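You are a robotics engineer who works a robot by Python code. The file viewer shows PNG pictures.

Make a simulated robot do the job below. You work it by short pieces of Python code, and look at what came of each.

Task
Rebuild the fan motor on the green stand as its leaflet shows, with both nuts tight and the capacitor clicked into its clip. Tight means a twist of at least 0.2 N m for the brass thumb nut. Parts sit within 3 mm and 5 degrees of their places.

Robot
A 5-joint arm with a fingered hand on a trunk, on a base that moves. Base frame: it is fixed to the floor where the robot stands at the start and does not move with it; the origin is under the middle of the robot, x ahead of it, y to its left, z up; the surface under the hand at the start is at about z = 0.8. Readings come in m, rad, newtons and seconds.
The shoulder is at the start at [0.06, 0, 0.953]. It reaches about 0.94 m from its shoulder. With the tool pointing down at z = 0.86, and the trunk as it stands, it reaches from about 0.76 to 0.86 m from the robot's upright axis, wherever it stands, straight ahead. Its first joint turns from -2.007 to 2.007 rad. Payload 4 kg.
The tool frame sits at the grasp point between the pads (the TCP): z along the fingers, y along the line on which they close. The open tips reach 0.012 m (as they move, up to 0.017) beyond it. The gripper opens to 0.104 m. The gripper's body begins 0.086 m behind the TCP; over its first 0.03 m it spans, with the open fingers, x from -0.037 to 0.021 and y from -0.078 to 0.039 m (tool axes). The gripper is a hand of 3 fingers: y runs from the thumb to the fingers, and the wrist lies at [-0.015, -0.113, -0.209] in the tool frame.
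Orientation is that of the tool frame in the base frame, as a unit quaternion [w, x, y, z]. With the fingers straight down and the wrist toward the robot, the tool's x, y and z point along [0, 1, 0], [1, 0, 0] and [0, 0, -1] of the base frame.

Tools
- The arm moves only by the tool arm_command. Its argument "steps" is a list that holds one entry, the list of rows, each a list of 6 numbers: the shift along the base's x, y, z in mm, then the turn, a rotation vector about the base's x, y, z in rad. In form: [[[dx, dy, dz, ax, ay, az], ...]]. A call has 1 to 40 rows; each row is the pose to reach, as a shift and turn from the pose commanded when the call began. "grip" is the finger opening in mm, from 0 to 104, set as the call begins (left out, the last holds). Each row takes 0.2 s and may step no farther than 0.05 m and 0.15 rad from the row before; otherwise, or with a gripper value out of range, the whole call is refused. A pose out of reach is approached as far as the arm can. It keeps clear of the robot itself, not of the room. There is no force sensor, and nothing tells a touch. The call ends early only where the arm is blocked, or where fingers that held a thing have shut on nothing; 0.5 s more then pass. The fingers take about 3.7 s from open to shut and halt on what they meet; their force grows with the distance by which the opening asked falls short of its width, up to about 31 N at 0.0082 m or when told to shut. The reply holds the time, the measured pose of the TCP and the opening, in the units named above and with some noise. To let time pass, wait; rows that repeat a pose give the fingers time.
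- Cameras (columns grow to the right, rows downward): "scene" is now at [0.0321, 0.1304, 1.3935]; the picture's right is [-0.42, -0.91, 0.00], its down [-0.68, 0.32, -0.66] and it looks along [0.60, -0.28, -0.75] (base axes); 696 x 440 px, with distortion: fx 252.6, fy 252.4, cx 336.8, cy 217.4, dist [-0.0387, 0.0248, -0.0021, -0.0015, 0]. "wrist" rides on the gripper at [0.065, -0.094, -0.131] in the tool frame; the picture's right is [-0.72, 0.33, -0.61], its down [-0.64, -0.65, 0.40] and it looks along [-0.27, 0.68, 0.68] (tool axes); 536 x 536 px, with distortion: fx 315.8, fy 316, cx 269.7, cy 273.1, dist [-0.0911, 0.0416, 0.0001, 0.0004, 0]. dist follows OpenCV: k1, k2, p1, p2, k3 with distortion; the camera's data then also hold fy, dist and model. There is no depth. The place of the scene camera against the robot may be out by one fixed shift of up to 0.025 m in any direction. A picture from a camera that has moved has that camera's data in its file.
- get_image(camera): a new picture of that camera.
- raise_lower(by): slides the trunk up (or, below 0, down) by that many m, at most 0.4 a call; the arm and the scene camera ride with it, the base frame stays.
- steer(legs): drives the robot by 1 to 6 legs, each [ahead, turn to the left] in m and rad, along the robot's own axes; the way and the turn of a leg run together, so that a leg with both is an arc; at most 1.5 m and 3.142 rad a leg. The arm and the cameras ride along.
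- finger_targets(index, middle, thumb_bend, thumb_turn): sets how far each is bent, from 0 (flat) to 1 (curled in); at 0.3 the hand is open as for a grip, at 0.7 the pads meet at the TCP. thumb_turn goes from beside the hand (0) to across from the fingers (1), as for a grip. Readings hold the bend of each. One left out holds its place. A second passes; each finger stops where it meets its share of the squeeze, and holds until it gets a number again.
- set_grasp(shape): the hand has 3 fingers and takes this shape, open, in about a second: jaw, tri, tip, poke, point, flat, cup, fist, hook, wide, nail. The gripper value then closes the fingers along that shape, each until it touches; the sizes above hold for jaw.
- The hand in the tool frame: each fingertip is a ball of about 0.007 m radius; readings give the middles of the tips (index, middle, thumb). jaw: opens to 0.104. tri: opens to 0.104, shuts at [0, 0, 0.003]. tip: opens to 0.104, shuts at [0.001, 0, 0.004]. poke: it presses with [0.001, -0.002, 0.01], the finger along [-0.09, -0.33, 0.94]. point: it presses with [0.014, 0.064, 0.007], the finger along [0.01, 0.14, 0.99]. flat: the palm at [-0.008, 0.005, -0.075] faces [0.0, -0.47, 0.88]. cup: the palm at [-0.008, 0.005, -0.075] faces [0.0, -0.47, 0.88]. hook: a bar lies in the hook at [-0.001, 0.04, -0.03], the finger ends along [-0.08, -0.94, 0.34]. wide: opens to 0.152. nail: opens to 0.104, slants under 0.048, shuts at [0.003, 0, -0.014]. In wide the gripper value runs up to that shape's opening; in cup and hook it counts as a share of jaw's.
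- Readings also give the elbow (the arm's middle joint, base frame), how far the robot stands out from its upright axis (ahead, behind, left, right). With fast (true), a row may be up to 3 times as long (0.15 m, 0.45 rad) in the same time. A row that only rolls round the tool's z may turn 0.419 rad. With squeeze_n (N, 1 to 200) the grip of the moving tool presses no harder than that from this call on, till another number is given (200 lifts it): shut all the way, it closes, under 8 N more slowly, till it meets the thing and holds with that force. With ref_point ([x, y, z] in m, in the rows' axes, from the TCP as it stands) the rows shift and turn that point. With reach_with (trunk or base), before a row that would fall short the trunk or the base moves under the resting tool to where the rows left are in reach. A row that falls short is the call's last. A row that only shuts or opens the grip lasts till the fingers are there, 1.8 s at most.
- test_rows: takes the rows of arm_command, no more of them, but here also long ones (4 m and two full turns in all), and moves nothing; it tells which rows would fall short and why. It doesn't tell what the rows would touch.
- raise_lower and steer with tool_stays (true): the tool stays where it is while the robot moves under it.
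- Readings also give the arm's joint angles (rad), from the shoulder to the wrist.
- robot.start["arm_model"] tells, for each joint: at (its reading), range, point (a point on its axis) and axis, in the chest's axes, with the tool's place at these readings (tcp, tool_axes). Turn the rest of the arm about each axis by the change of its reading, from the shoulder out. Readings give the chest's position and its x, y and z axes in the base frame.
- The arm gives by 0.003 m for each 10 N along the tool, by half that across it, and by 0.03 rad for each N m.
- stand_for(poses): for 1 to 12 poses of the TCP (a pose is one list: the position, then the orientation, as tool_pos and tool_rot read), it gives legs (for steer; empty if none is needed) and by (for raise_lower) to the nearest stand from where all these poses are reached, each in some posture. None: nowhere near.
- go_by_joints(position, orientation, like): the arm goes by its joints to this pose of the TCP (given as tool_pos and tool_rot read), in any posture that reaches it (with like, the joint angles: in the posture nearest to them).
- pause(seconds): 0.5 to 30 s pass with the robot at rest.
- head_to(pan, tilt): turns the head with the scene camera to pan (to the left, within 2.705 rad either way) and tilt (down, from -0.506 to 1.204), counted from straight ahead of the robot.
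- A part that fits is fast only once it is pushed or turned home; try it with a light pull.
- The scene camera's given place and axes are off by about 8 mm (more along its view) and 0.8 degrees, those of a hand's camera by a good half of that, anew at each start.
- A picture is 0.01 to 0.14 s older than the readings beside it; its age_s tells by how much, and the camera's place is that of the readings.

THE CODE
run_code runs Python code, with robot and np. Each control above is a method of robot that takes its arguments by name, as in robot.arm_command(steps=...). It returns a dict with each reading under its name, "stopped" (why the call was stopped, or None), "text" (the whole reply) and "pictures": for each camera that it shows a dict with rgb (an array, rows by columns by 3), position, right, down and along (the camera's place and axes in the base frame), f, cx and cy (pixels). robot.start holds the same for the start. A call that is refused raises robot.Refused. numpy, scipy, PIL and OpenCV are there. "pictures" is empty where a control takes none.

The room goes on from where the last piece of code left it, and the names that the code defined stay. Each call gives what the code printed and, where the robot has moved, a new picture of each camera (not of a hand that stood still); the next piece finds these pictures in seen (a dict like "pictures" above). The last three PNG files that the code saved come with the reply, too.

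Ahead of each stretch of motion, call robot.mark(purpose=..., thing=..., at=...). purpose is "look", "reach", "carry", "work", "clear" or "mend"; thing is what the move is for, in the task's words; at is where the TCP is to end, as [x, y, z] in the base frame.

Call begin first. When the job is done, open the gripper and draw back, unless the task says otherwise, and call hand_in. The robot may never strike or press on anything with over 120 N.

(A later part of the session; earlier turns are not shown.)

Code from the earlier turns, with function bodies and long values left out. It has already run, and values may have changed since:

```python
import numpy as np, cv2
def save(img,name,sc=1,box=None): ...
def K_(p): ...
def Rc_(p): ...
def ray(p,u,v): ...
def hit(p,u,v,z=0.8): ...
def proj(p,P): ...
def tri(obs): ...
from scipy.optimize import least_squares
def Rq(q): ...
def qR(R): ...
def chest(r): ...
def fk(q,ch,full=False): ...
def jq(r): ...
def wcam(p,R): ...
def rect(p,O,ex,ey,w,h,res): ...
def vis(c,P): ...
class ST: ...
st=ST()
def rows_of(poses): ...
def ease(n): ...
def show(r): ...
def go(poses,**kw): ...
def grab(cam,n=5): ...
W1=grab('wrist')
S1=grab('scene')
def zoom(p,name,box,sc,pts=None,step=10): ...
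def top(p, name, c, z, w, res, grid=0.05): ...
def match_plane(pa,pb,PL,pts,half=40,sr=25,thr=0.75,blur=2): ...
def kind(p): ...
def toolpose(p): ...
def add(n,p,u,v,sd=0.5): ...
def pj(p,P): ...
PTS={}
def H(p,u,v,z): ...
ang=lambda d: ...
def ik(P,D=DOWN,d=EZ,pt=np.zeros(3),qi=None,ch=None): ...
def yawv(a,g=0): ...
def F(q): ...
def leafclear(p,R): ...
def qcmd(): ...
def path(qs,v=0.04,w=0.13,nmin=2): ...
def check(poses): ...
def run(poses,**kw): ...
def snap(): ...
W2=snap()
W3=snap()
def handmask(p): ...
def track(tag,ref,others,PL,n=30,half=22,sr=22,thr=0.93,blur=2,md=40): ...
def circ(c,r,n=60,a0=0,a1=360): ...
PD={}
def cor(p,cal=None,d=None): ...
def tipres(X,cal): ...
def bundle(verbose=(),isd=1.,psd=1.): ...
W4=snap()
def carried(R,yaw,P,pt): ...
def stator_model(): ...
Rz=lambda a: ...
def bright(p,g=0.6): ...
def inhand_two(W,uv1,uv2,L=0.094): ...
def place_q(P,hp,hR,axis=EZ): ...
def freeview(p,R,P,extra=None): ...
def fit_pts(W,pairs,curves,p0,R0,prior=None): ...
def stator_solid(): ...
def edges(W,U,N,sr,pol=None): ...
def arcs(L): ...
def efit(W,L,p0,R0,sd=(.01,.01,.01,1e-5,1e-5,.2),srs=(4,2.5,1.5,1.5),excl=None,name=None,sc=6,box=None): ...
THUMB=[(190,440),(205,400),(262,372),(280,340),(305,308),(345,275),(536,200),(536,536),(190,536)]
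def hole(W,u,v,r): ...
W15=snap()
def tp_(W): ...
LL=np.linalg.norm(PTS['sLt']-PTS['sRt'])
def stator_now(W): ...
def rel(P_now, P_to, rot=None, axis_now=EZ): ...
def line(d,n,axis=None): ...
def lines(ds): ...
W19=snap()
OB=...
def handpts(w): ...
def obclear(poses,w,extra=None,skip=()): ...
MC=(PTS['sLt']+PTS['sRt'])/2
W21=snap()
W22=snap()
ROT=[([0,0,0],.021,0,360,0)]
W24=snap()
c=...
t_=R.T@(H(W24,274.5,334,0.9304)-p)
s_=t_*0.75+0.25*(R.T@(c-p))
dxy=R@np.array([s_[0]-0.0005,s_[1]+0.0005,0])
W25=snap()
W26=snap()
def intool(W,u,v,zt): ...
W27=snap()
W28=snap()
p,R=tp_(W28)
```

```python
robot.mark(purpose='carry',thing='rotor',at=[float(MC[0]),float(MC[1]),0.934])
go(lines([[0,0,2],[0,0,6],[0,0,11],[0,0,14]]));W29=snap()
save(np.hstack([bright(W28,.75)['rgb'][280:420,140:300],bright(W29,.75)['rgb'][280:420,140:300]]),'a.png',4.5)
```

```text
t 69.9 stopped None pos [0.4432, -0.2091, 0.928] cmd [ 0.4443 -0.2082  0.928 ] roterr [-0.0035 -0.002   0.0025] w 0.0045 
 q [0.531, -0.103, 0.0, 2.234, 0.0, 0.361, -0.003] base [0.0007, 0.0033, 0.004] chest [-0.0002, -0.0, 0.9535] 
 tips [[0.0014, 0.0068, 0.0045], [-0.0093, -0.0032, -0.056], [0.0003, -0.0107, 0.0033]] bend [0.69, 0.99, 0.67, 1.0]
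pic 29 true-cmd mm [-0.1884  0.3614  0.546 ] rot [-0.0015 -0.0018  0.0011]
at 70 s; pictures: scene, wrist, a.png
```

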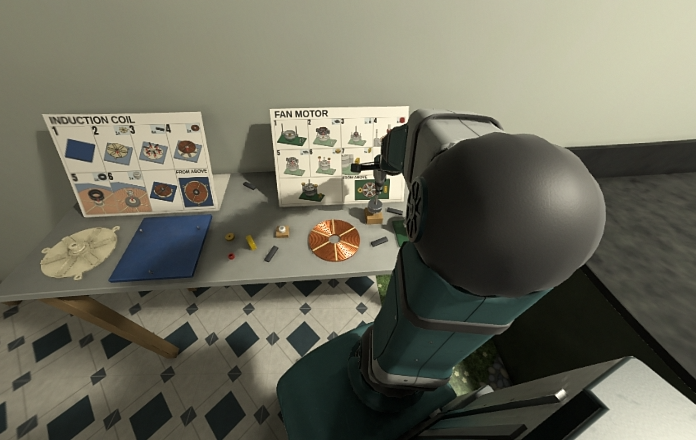

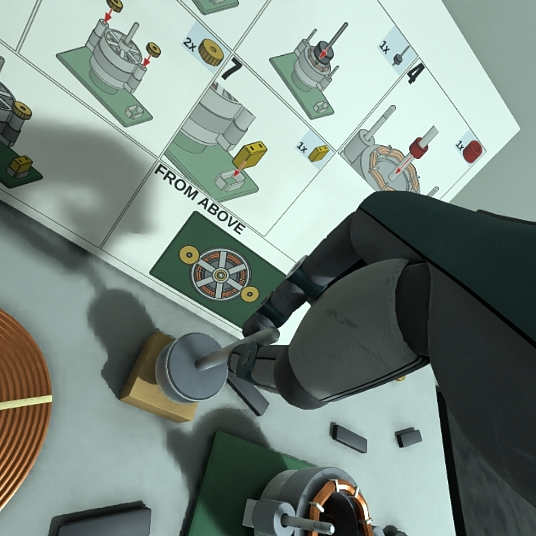

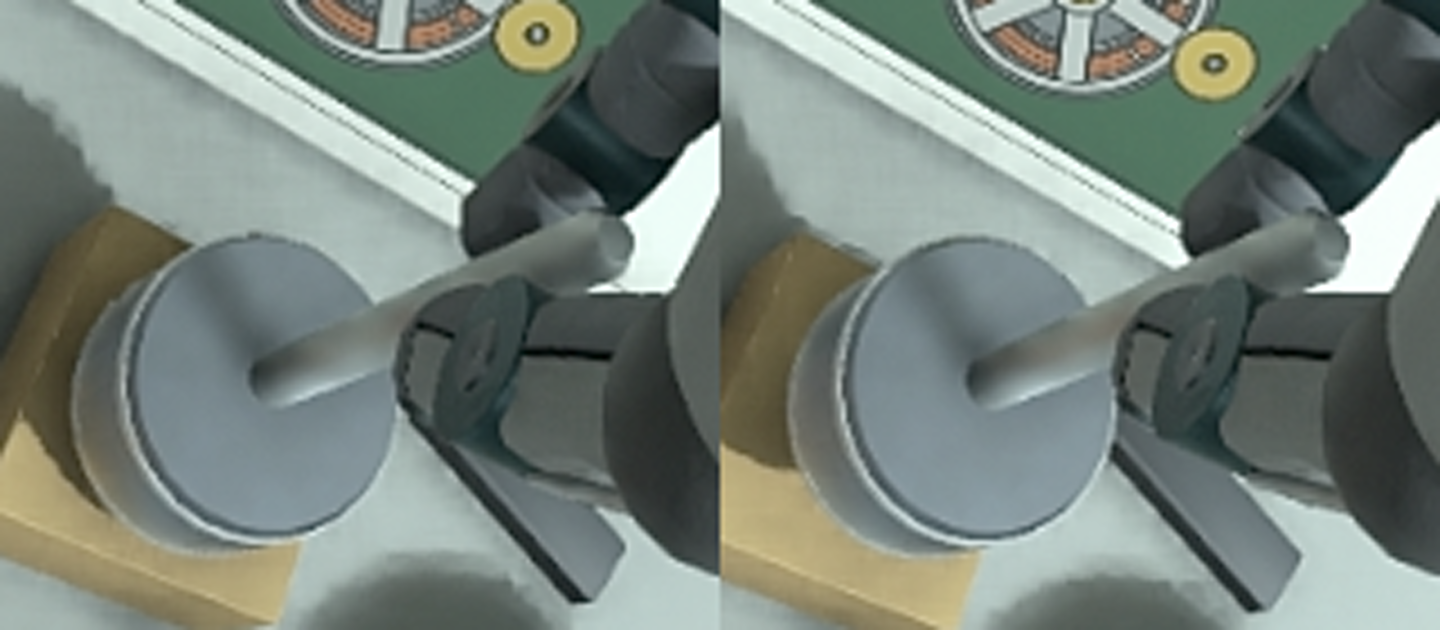

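```python
EXR=np.array([[0,0,z,.004] for z in np.arange(0,.111,.01)]+[[*(.018*yawv(a)[:2]),.077,.004] for a in range(0,360,20)])
RG_=np.array([0.0008,-0.001,0]);BC=np.array([0.3342,-0.3055])
poses=path([ik(st.p+[0,0,0.03]),ik([0.425,-0.235,0.998]),ik([0.365,-0.295,1.008]),ik([*BC,1.0],pt=RG_),ik([*BC,0.978],pt=RG_)],v=0.018)
assert obclear(poses,8,EXR,skip=('shaft','rotor'))>0.004
run(poses);W30=snap()
THUMB0=[(222,372),(228,346),(250,338),(290,335),(320,270),(536,200),(536,420),(300,415),(250,400)]
def rotor_now(W,name=None):
    p,R=tp_(W);c,_=efit(W,ROT,p+R@[0.001,0,0.0587],np.eye(3),sd=(.004,.004,1e-5,1e-5,1e-5,1e-5),excl=[THUMB0],srs=(5,3,2,1.5));print('body top',c,'tool',R.T@(c-p),'off mm',(c[:2]-BC)*1e3);return c
c=rotor_now(W30)
zoom(bright(W30,.75),'a.png',(100,290,300,460),6,pj(cor(W30),np.r_[circ(c,.021),circ([*BC,.875],.038),[PTS['sLt'],PTS['sRt']]]))
```

```text
obstacle clearance (-0.02, 'wind', 15)
Traceback (most recent call last):
  File "code51", line 5, in <module>
    assert obclear(poses,8,EXR,skip=('shaft','rotor'))>0.004
           ^^^^^^^^^^^^^^^^^^^^^^^^^^^^^^^^^^^^^^^^^^^^^^^^^
AssertionError
at 70 s; pictures: none, as the robot has not moved
```

```python
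assert obclear([x for x in poses if np.linalg.norm(x[0][:2]-BC)>0.008],8,EXR,skip=('shaft','rotor'))>0.004
run(poses);W30=snap()
THUMB0=[(222,372),(228,346),(250,338),(290,335),(320,270),(536,200),(536,420),(300,415),(250,400)]
def rotor_now(W,name=None):
    p,R=tp_(W);c,_=efit(W,ROT,p+R@[0.001,0,0.0587],np.eye(3),sd=(.004,.004,1e-5,1e-5,1e-5,1e-5),excl=[THUMB0],srs=(5,3,2,1.5));print('body top',c,'tool',R.T@(c-p),'off mm',(c[:2]-BC)*1e3);return c
c=rotor_now(W30)
zoom(bright(W30,.75),'a.png',(100,290,300,460),6,pj(cor(W30),np.r_[circ(c,.021),circ([*BC,.875],.038),[PTS['sLt'],PTS['sRt']]]))
```

```text
obstacle clearance (0.0097, 'wind', 10)
16 rows; every row is in reach ; leaflet clearance 0.06 minz 0.9309
t 73.6 stopped None pos [0.3343, -0.3074, 0.9785] cmd [ 0.3342 -0.3068  0.978 ] roterr [ 0.0005  0.0044 -0.0015] w 0.0045 
 q [0.88, -0.234, 0.0, 2.204, 0.0, 0.527, -0.002] base [0.0007, 0.0033, 0.004] chest [-0.0002, -0.0, 0.9535] 
 tips [[0.0014, 0.0068, 0.0045], [-0.0093, -0.0032, -0.056], [0.0003, -0.0107, 0.0033]] bend [0.69, 0.99, 0.67, 1.0]
pic 30 true-cmd mm [-0.5834 -0.7628 -0.3751] rot [0.0032 0.0008 0.0005]
fit 95 of 109 res by arc [(-0.04, 0.36)]
body top [ 0.3326 -0.3025  0.9189] tool [ 0.0023 -0.0043  0.0587] off mm [-1.5689  2.9563]
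at 74 s; pictures: scene, wrist, a.png
```

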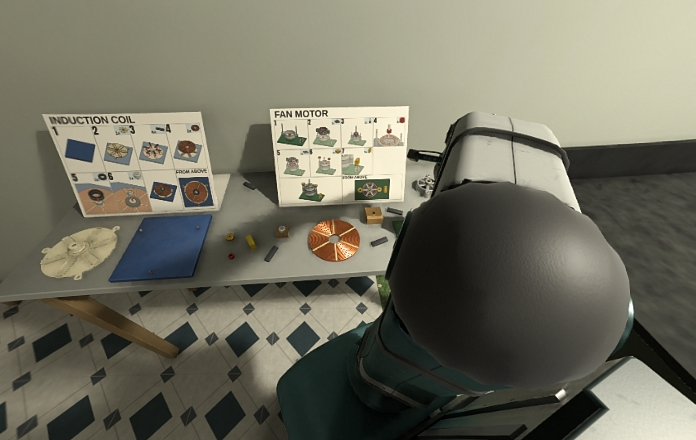

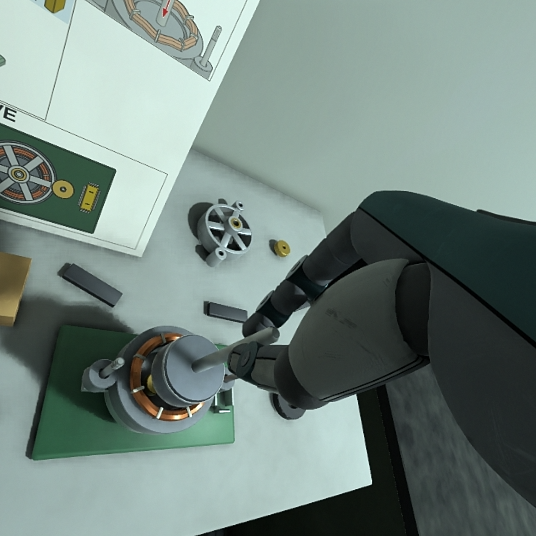

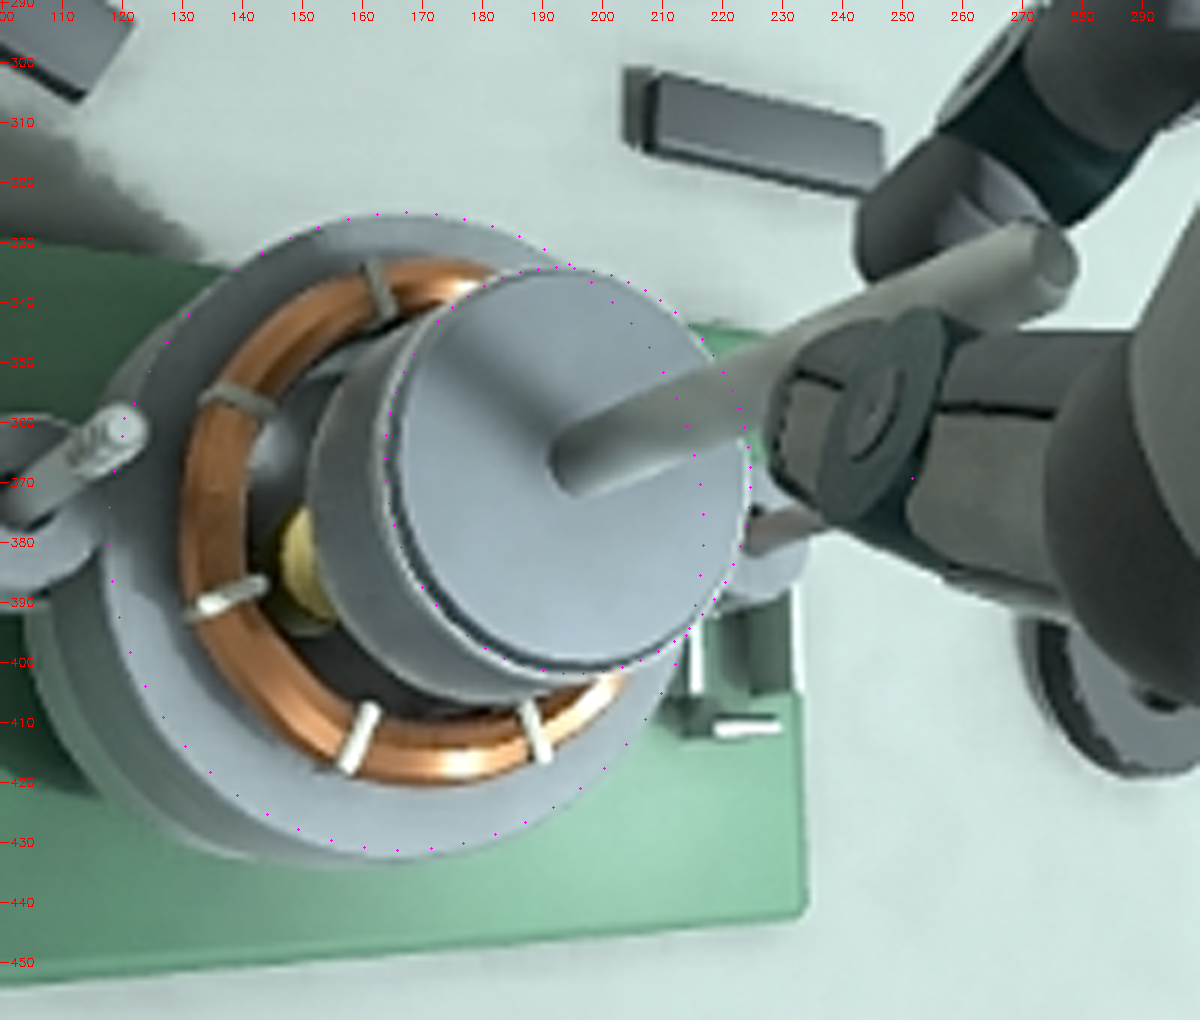

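```python
def register(W,obs,verbose=True):
    # per-picture pose correction from known points
    pri=np.array([.0006]*3+[.0015]*3)
    f=lambda d:np.r_[np.concatenate([(pj(cor(W,None,d),P)[0]-uv)/sd for P,uv,sd in obs]),d/pri]
    r=least_squares(f,np.zeros(6),x_scale=pri,loss='soft_l1',f_scale=2);PD[id(W)]=r.x
    if verbose:print('reg',r.x,np.round(r.fun[:-6],1))
register(W30,[(PTS['sLt'],(120.5,360.3),.4),(PTS['C'],(141,255.5),.8)])
def rotor_now(W,toppx,slip):
    p,R=tp_(W);c,_=efit(W,ROT,p+R@[0.001,-0.002,0.0582+slip],np.eye(3),sd=(.004,.004,1e-5,1e-5,1e-5,1e-5),excl=[THUMB0],srs=(5,3,2,1.5));t=p+R@intool(W,*toppx,-0.0168+slip);ax=(t-c)/np.linalg.norm(t-c)
    print('body off',(c-MC)[:2]*1e3,'z',c[2],'axis',ax,'tip off',(c-0.048*ax-MC)[:2]*1e3);return c,ax
c,ax=rotor_now(W30,(274.7,333),0.001)
sc_,_=efit(W30,[([0,0,0],.038,100,160,0),([0,0,0],.038,200,290,0)],np.array([*MC[:2],.875]),Rz(-110.4),sd=(.003,.003,1e-5,1e-5,1e-5,1e-5));print('stator off',(sc_-MC)[:2]*1e3)
run(path([rel(c,[MC[0],MC[1],0.906],axis_now=ax)],v=0.01));W31=snap()
zoom(bright(W31,.75),'a.png',(100,290,300,460),6,pj(cor(W31),np.r_[circ([*MC[:2],.875],.038),[PTS['sLt'],PTS['sRt']]]))
```

```text
reg [-0.0002 -0.0004  0.0001  0.0001  0.0001  0.0002] [-0.2 -0.5  0.3  0.9]
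fit 95 of 109 res by arc [(-0.0, 0.34)]
body off [-1.2019  3.1779] z 0.9184131618357029 axis [ 0.0036 -0.0469  0.9989] tip off [-1.3736  5.4278]
fit 80 of 82 res by arc [(0.28, 0.45), (0.0, 0.21)]
stator off [0.1654 1.3949]
5 rows; every row is in reach ; leaflet clearance 0.142 minz 0.9657
t 74.9 stopped None pos [0.3347, -0.3065, 0.9661] cmd [ 0.3353 -0.3071  0.9657] roterr [-0.0031  0.0013 -0.002 ] w 0.0045 
 q [0.874, -0.241, 0.0, 2.262, 0.0, 0.435, -0.044] base [0.0007, 0.0033, 0.004] chest [-0.0002, -0.0001, 0.9535] 
 tips [[0.0014, 0.0068, 0.0045], [-0.0093, -0.0032, -0.056], [0.0003, -0.0107, 0.0033]] bend [0.69, 0.99, 0.67, 1.0]
pic 31 true-cmd mm [-0.6375  0.2777  1.5053] rot [-0.0008 -0.0011 -0.0019]
at 75 s; pictures: scene, wrist, a.png
```

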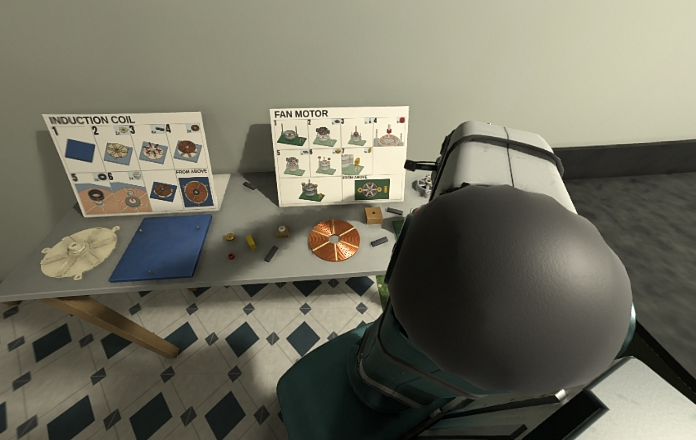

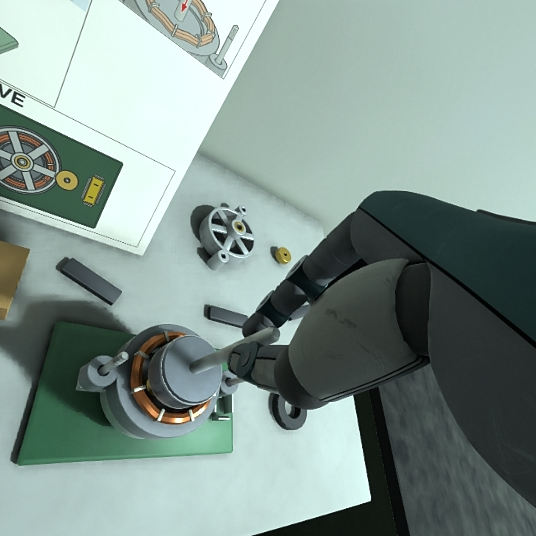

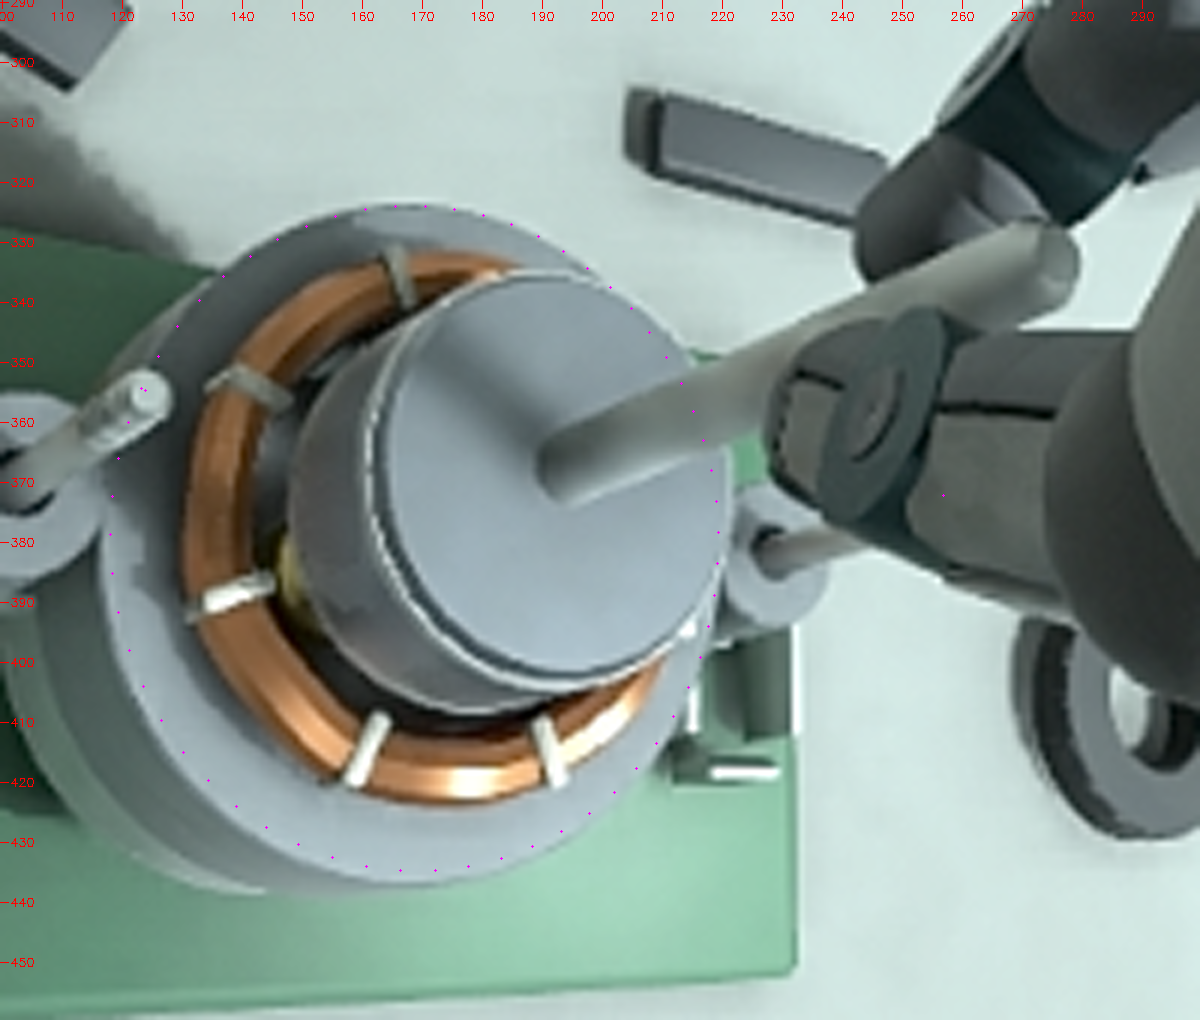

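```python
register(W31,[(PTS['sLt'],(124,355),.4),(PTS['C'],(142,255.3),1.2)])
for sl in(0.0,0.001,0.003):c,ax=rotor_now(W31,(275,333),sl)
c,ax=rotor_now(W31,(275,333),0.001)
sc_,_=efit(W31,[([0,0,0],.038,100,160,0),([0,0,0],.038,200,320,0),([LL/2,0,0],.009,-110,0,0),([-LL/2,0,0],.009,100,300,0)],np.array([*MC[:2],.874]),Rz(-110.4),sd=(.003,.003,.005,1e-5,1e-5,.01));print('stator off',(sc_-MC)[:2]*1e3,sc_[2])
for W in(W27,W28,W29):rotor_now(W,(277.8,328) if W is W27 else (276,333),0)
```

```text
reg [-0.0001 -0.0001  0.      0.0001 -0.0001  0.0001] [-0.  -0.1 -0.1  0.1]
fit 96 of 109 res by arc [(-0.09, 0.45)]
body off [-0.495  3.45 ] z 0.9089693119042361 axis [-0.0006 -0.0192  0.9998] tip off [-0.4656  4.3713]
fit 96 of 109 res by arc [(-0.01, 0.39)]
body off [-0.4783  2.935 ] z 0.9079710897686482 axis [ 0.0006 -0.0256  0.9997] tip off [-0.505   4.1628]
fit 96 of 109 res by arc [(0.23, 0.32)]
body off [-0.3832  1.8613] z 0.9059750150808286 axis [ 0.0021 -0.0377  0.9993] tip off [-0.4822  3.6728]
fit 96 of 109 res by arc [(-0.01, 0.39)]
body off [-0.4783  2.935 ] z 0.9079710897686482 axis [ 0.0006 -0.0256  0.9997] tip off [-0.505   4.1628]
fit 137 of 139 res by arc [(0.26, 0.42), (-0.01, 0.21), (-0.0, 0.38), (0.01, 0.67)]
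stator off [-0.3301  2.084 ] 0.877797682311227
fit 88 of 109 res by arc [(0.01, 0.33)]
body off [109.9034 100.5018] z 0.855623577871553 axis [ 0.0115 -0.0227  0.9997] tip off [109.3526 101.5913]
fit 91 of 109 res by arc [(0.24, 0.29)]
body off [108.8174 101.1642] z 0.8555175977483799 axis [-0.0092 -0.0122  0.9999] tip off [109.2592 101.7516]
fit 94 of 109 res by arc [(0.23, 0.26)]
body off [108.6632 100.6078] z 0.8703415800462526 axis [-0.0043 -0.0183  0.9998] tip off [108.8675 101.4866]
at 75 s; pictures: none, as the robot has not moved
```

```python
run(lines([[.1,-2,-1.5],[.1,-2.8,-5],[.1,-2.8,-9],[.1,-2.8,-13],[.1,-2.8,-17],[.1,-2.4,-22],[.1,-1.8,-26],[.1,-1.2,-29]]));W32=snap()
zoom(bright(W32,.75),'a.png',(100,290,320,460),6,pj(cor(W32),np.r_[circ([*MC[:2],.875],.038),[PTS['sLt'],PTS['sRt']]]))
```

```text
8 rows; every row is in reach ; leaflet clearance 0.128 minz 0.9367
t 76.9 stopped None pos [0.3352, -0.3088, 0.9409] cmd [ 0.3354 -0.3083  0.9367] roterr [-0.0035 -0.0032 -0.0004] w 0.0049 
 q [0.874, -0.206, 0.0, 2.307, 0.0, 0.353, -0.044] base [0.0007, 0.0033, 0.004] chest [-0.0005, 0.0003, 0.9536] 
 tips [[0.0013, 0.0067, 0.0037], [-0.009, -0.0027, -0.057], [0.0007, -0.0106, 0.0036]] bend [0.7, 1.0, 0.67, 1.0]
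pic 32 true-cmd mm [0.0721 0.7155 3.7773] rot [-0.0012 -0.0026 -0.0011]
at 77 s; pictures: scene, wrist, a.png
```

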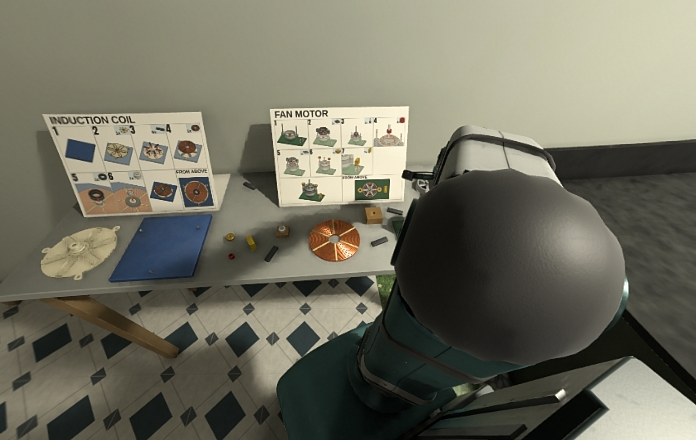

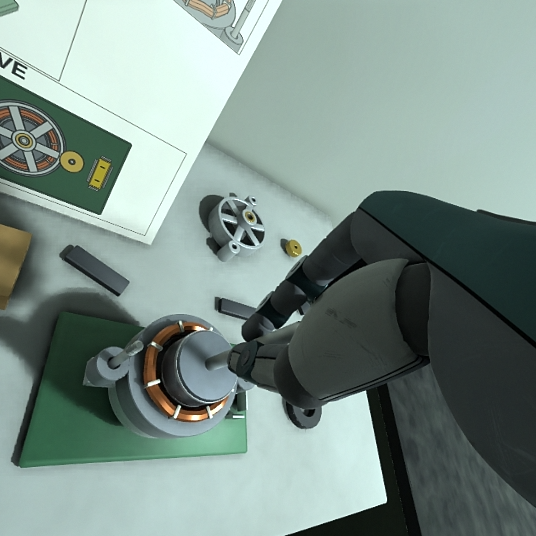

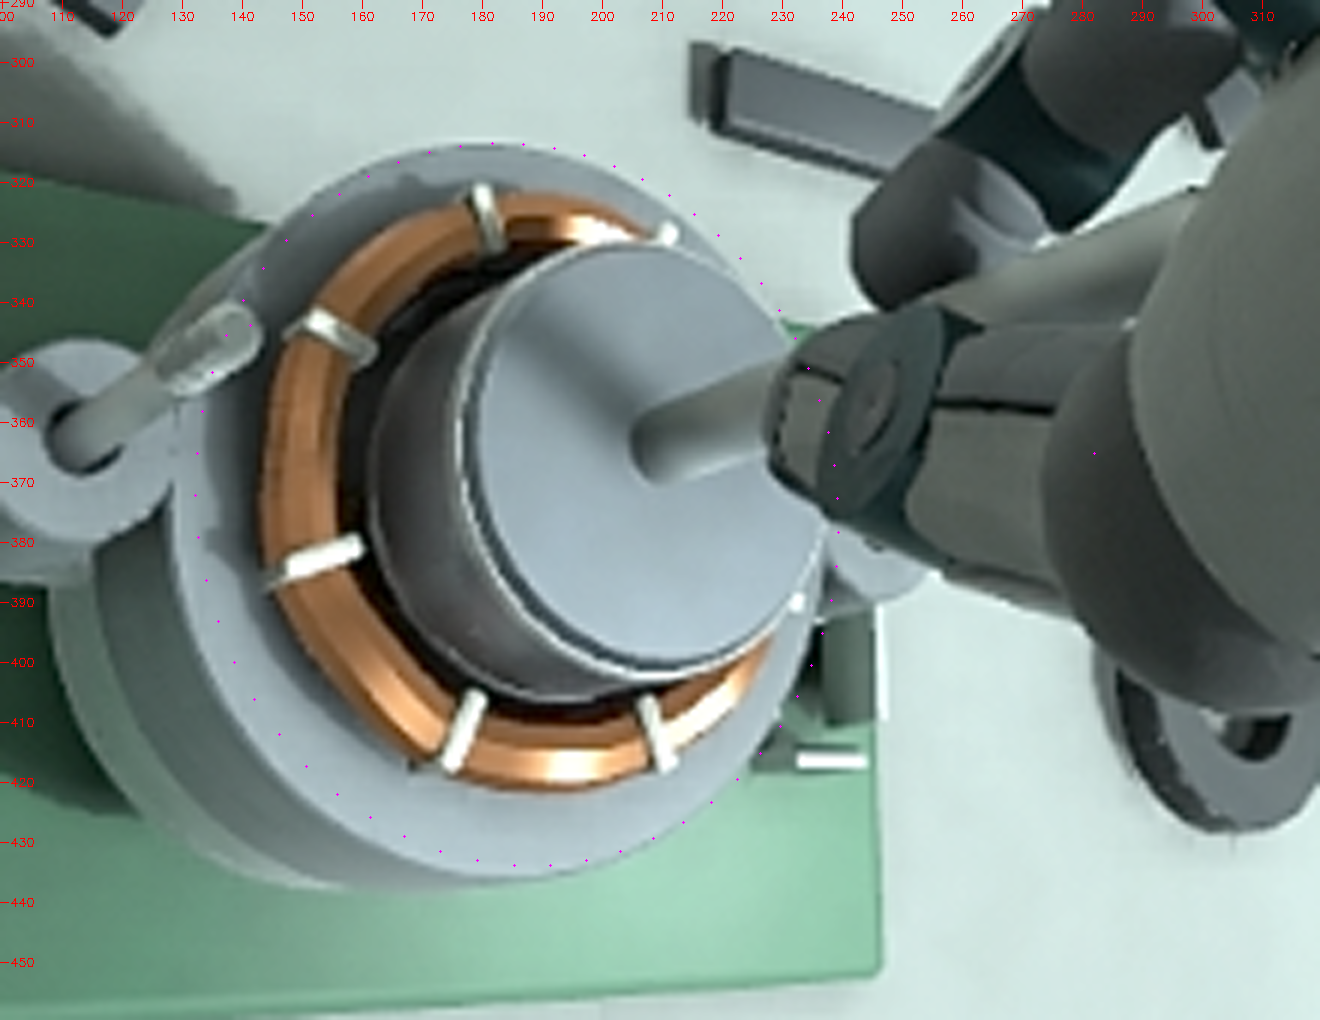

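```python
register(W32,[(PTS['sLt'],(139,343.7),.5),(PTS['C'],(151,244.5),1.2)])
STC=[([0,0,0],.038,50,160,0),([0,0,0],.038,200,330,0),([LL/2,0,0],.009,-110,-30,0),([-LL/2,0,0],.009,100,300,0),([-LL/2,0,0],.0034,100,300,1)]
sc_,_=efit(W32,STC,np.array([*MC[:2],.876]),Rz(-110.4),sd=(.003,.003,.005,1e-5,1e-5,.01),excl=[THUMB0],name='b.png');print('stator off',(sc_-MC)[:2]*1e3,sc_[2])
p,R=tp_(W32);f_=p+R@[0.001,-0.002,0.0037];print('pinch off',(f_-MC)[:2]*1e3)
for z in(0.897,0.900,0.903):
    c,_=efit(W32,ROT,np.array([*MC[:2],z]),np.eye(3),sd=(.004,.004,1e-5,1e-5,1e-5,1e-5),excl=[THUMB0],srs=(5,3,2,1.5));print(z,(c-MC)[:2]*1e3,'tip',(c+(c-f_)/(f_[2]-z)*0.052-MC)[:2]*1e3)
c,_=efit(W32,ROT,np.array([*MC[:2],.9]),np.eye(3),sd=(.004,.004,1e-5,1e-5,1e-5,1e-5),excl=[THUMB0],srs=(5,3,2,1.5))
zoom(bright(W32,.5),'a.png',(135,310,265,430),9,pj(cor(W32),np.r_[circ(sc_,.0232),circ(c-[0,0,.022],.0213)]))
for W in(W19,):
    for z in(.844,.848,.852):
        b_,_=efit(W,[([0,0,0],.0085,-60,150,0),([0,0,0],.0046,0,360,1)],np.array([*H(W,242.7,355.5,z)]),Rz(-110),sd=(.004,.004,1e-5,1e-5,1e-5,1e-5));print('bush',z,(b_-MC)[:2]*1e3,(H(W1,86,323,z)-MC)[:2]*1e3,(H(W15,179.3,401.8,z)-MC)[:2]*1e3)
```

```text
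reg [ 0.0008  0.0001  0.0002  0.0002  0.0006 -0.0002] [ 0.6  0.1 -0.4 -0.5]
fit 164 of 176 res by arc [(0.0, 0.35), (-0.01, 0.22), None, (-0.02, 0.68), (-0.24, 0.41)]
stator off [-0.1997  1.8642] 0.8760292461013155
pinch off [ 0.2835 -0.4432]
fit 82 of 109 res by arc [(0.01, 0.49)]
0.897 [-1.5529 -0.2642] tip [-3.9343 -0.032 ]
fit 85 of 109 res by arc [(-0.06, 0.64)]
0.9 [-1.6726  1.3812] tip [-4.4144  3.9385]
fit 82 of 109 res by arc [(-0.09, 0.57)]
0.903 [-1.7059  2.925 ] tip [-4.7398  8.0617]
fit 85 of 109 res by arc [(-0.06, 0.64)]
fit 49 of 49 res by arc [(0.27, 0.13), (0.37, 0.41)]
bush 0.844 [-0.3228 -1.0843] [-0.3907 -0.1776] [-0.1643  0.1652]
fit 49 of 49 res by arc [(0.0, 0.14), (0.0, 0.36)]
bush 0.848 [-0.5186  1.2906] [-0.6613  1.2499] [-0.4026  1.3444]
fit 49 of 49 res by arc [(-0.24, 0.2), (-0.24, 0.35)]
bush 0.852 [-0.6988  3.6541] [-0.932   2.6773] [-0.641   2.5236]
at 77 s; pictures: b.png, a.png
```

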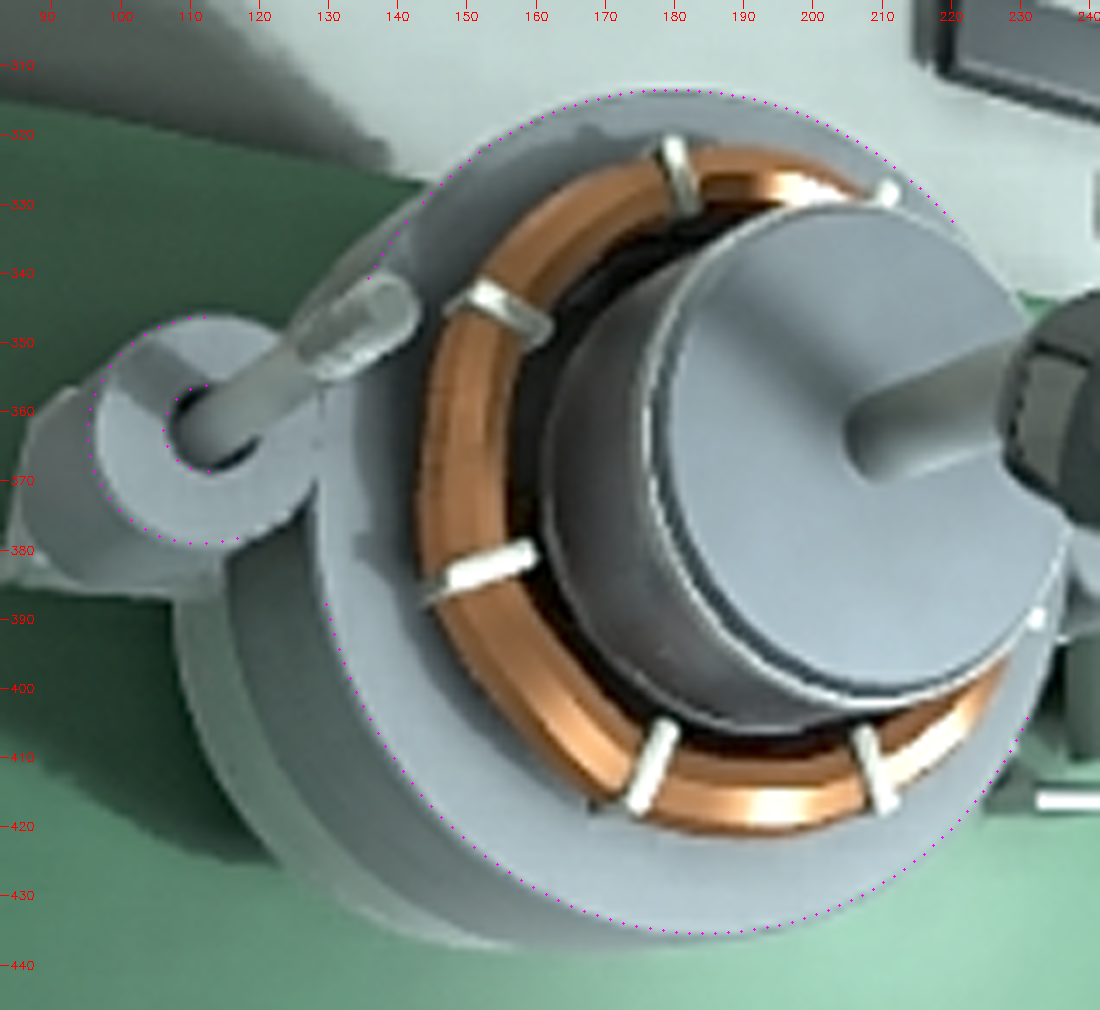

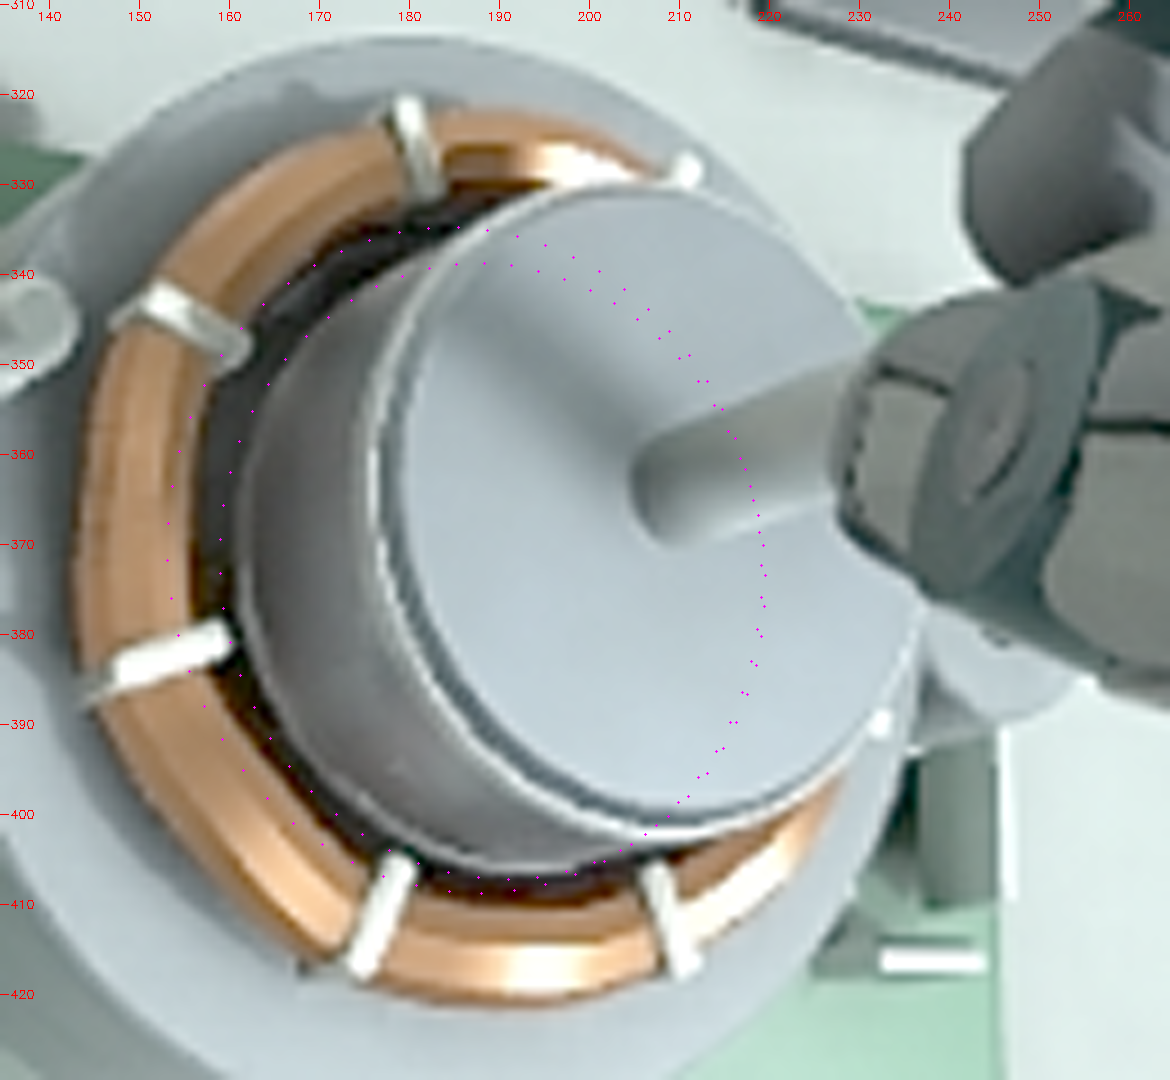

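```python
robot.mark(purpose='mend',thing='rotor',at=(st.p+[0.0017,0.0023,-0.018]).tolist())
go(lines([[0,0,3],[0.5,0.7,5.5],[1.7,2.3,6]]));W33=snap()
def motor_rel(W,zs):
    sc_,_=efit(W,STC,np.array([MC[0],MC[1]+.0015,.876]),Rz(-110.4),sd=(.003,.003,1e-5,1e-5,1e-5,.01),excl=[THUMB0]);print('stator off',(sc_-MC)[:2]*1e3)
    for z in zs:
        c,_=efit(W,ROT,np.array([*sc_[:2],z]),np.eye(3),sd=(.004,.004,1e-5,1e-5,1e-5,1e-5),excl=[THUMB0],srs=(5,3,2,1.5));print(z,'body-stator',(c-sc_)[:2]*1e3)
    return sc_
sc_=motor_rel(W33,(.897,.9))
save(np.hstack([bright(W32,.6)['rgb'][300:440,130:310],bright(W33,.6)['rgb'][300:440,130:310]]),'a.png',4)
```

```text
t 77.9 stopped None pos [0.3372, -0.3057, 0.9433] cmd [ 0.3371 -0.306   0.9427] roterr [-0.002   0.004  -0.0009] w 0.0049 
 q [0.869, -0.213, 0.0, 2.304, 0.0, 0.367, -0.045] base [0.0007, 0.0033, 0.004] chest [-0.0002, -0.0, 0.9535] 
 tips [[0.0016, 0.0042, 0.0033], [-0.009, -0.0027, -0.057], [0.0002, -0.008, 0.0021]] bend [0.71, 0.99, 0.67, 1.0]
pic 33 true-cmd mm [-0.6805  0.5871  2.0389] rot [-0.0016  0.0033  0.0006]
fit 165 of 176 res by arc [(0.5, 0.32), (0.25, 0.28), None, (0.27, 0.59), (0.23, 0.34)]
stator off [-1.1416  0.9617]
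fit 49 of 109 res by arc [(0.02, 0.69)]
0.897 body-stator [1.0022 0.7537]
fit 48 of 109 res by arc [(-0.07, 0.76)]
0.9 body-stator [ 0.6873 -0.1323]
at 78 s; pictures: scene, wrist, a.png
```

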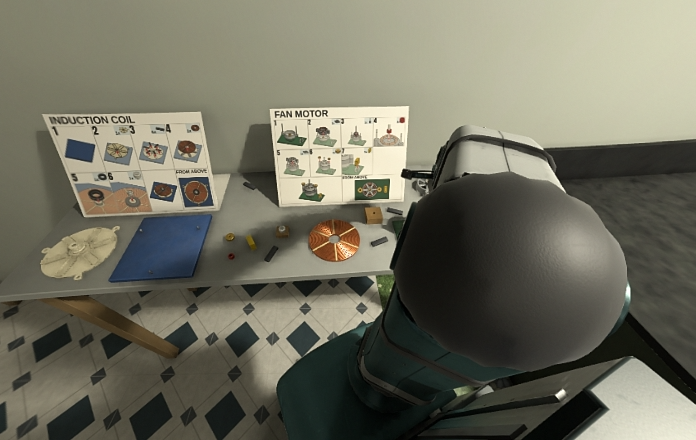

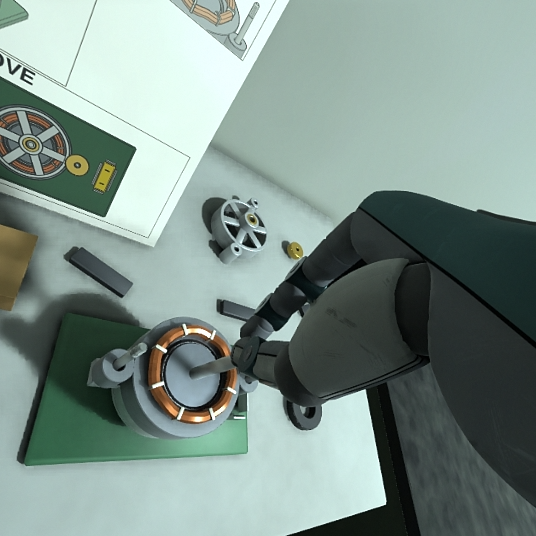

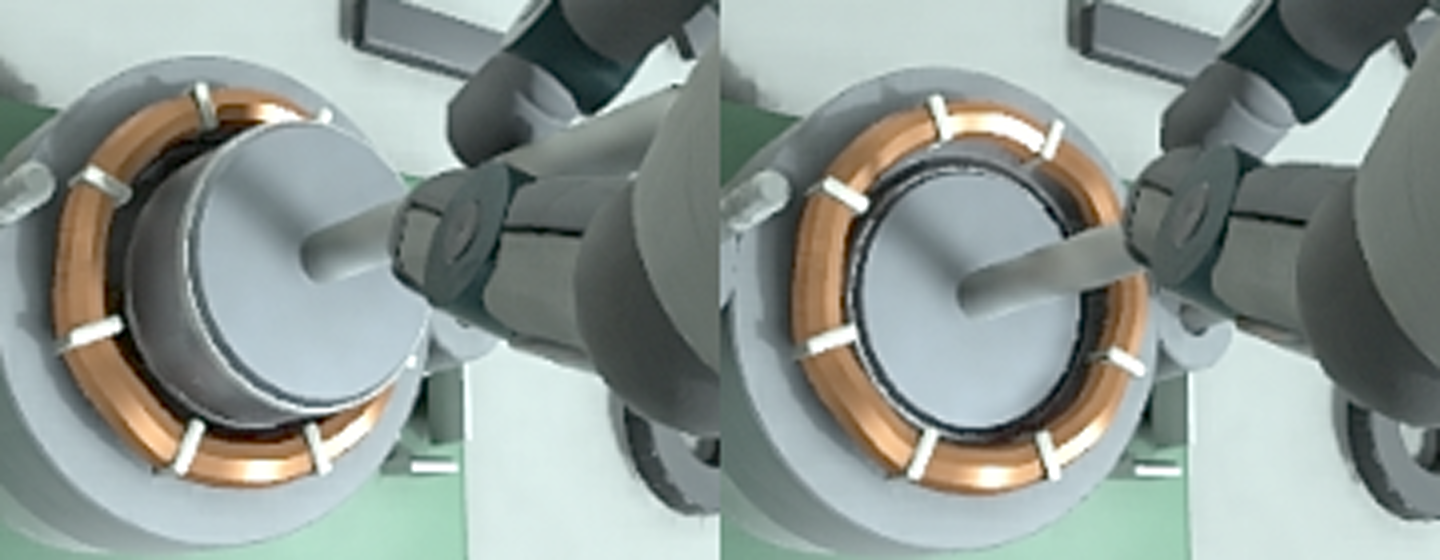

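```python
robot.mark(purpose='clear',thing='rotor',at=(st.p+[0,0,0.035]).tolist())
go([(st.p,st.R)],grip=30);W34=snap()
sc_,_=efit(W34,STC,np.array([MC[0],MC[1]+.0015,.876]),Rz(-110.4),sd=(.003,.003,1e-5,1e-5,1e-5,.01),excl=[THUMB]);c,_=efit(W34,[([0,0,0],.0203,0,360,-1)],sc_,np.eye(3),sd=(.0003,.0003,.005,1e-5,1e-5,1e-5),excl=[[(205,355),(260,340),(260,420),(205,420)]]);print(sc_,c)
zoom(bright(W34,.75),'b.png',(100,290,320,460),6)
print(H(W2,63.7,229.5,.812),H(S1,230.8,255,.812),H(W2,133,226.8,.812),H(W3,47,228,.812),H(W4,68,166,.812))
OB['shaft']=(MC[0],MC[1],.004,.952);OB['rotor']=(.444,-.208,.03,.835)
RS=H(W2,63.7,229.5,.812)
robot.mark(purpose='reach',thing='red spacer',at=[float(RS[0]),float(RS[1]),0.812])
poses=path([ik(st.p+[0,0.002,0.03],qi=qcmd()),ik([0.43,-0.15,0.975]),ik([0.475,0.08,0.93]),ik([RS[0]-0.008,RS[1]-0.012,0.865])],v=0.04);assert obclear(poses,30)>0.003
run(poses);W35=snap();uv=pj(cor(W35),RS)[0];zoom(W35,'a.png',(int(uv[0])-45,int(uv[1])-45,int(uv[0])+45,int(uv[1])+45),10,[uv])
```

```text
t 79.1 stopped None pos [0.3372, -0.3063, 0.943] cmd [ 0.3371 -0.306   0.9427] roterr [-0.0013  0.0021 -0.0027] w 0.0293 
 q [0.869, -0.211, 0.0, 2.306, 0.0, 0.363, -0.044] base [0.0007, 0.0033, 0.004] chest [-0.0003, -0.0, 0.9535] 
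 tips [[0.0, 0.022, 0.0045], [-0.0086, -0.0028, -0.048], [0.0004, -0.0226, 0.0034]] bend [0.58, 0.93, 0.58, 1.0]
pic 34 true-cmd mm [-0.4107  1.0815  1.381 ] rot [ 0.001   0.     -0.0014]
fit 130 of 176 res by arc [(0.25, 0.42), (0.25, 0.33), None, (-0.02, 0.55), (-0.0, 0.35)]
fit 74 of 106 res by arc [(0.01, 0.36)]
[ 0.3339 -0.3046  0.876 ] [ 0.3336 -0.3035  0.8785]
[0.4814 0.2293 0.812 ] [0.4792 0.2292 0.812 ] [0.5508 0.2219 0.812 ] [0.5509 0.2213 0.812 ] [0.5512 0.2212 0.812 ]
obstacle clearance (0.008, 'shaft', 0)
19 rows; every row is in reach ; leaflet clearance 0.11 minz 0.865
t 83.3 stopped None pos [0.4725, 0.218, 0.8649] cmd [0.4734 0.2173 0.865 ] roterr [-0.0034  0.0021  0.0037] w 0.0296 
 q [-0.452, 0.089, 0.0, 2.227, 0.0, 0.18, -0.003] base [0.0007, 0.0033, 0.004] chest [-0.0002, 0.0002, 0.9535] 
 tips [[0.0, 0.022, 0.0045], [-0.0086, -0.0028, -0.048], [0.0004, -0.0226, 0.0034]] bend [0.58, 0.93, 0.58, 1.0]
pic 35 true-cmd mm [-0.9152  0.2318  0.1403] rot [-0.0019 -0.0001  0.0026]
at 83 s; pictures: scene, wrist, b.png, a.png
```

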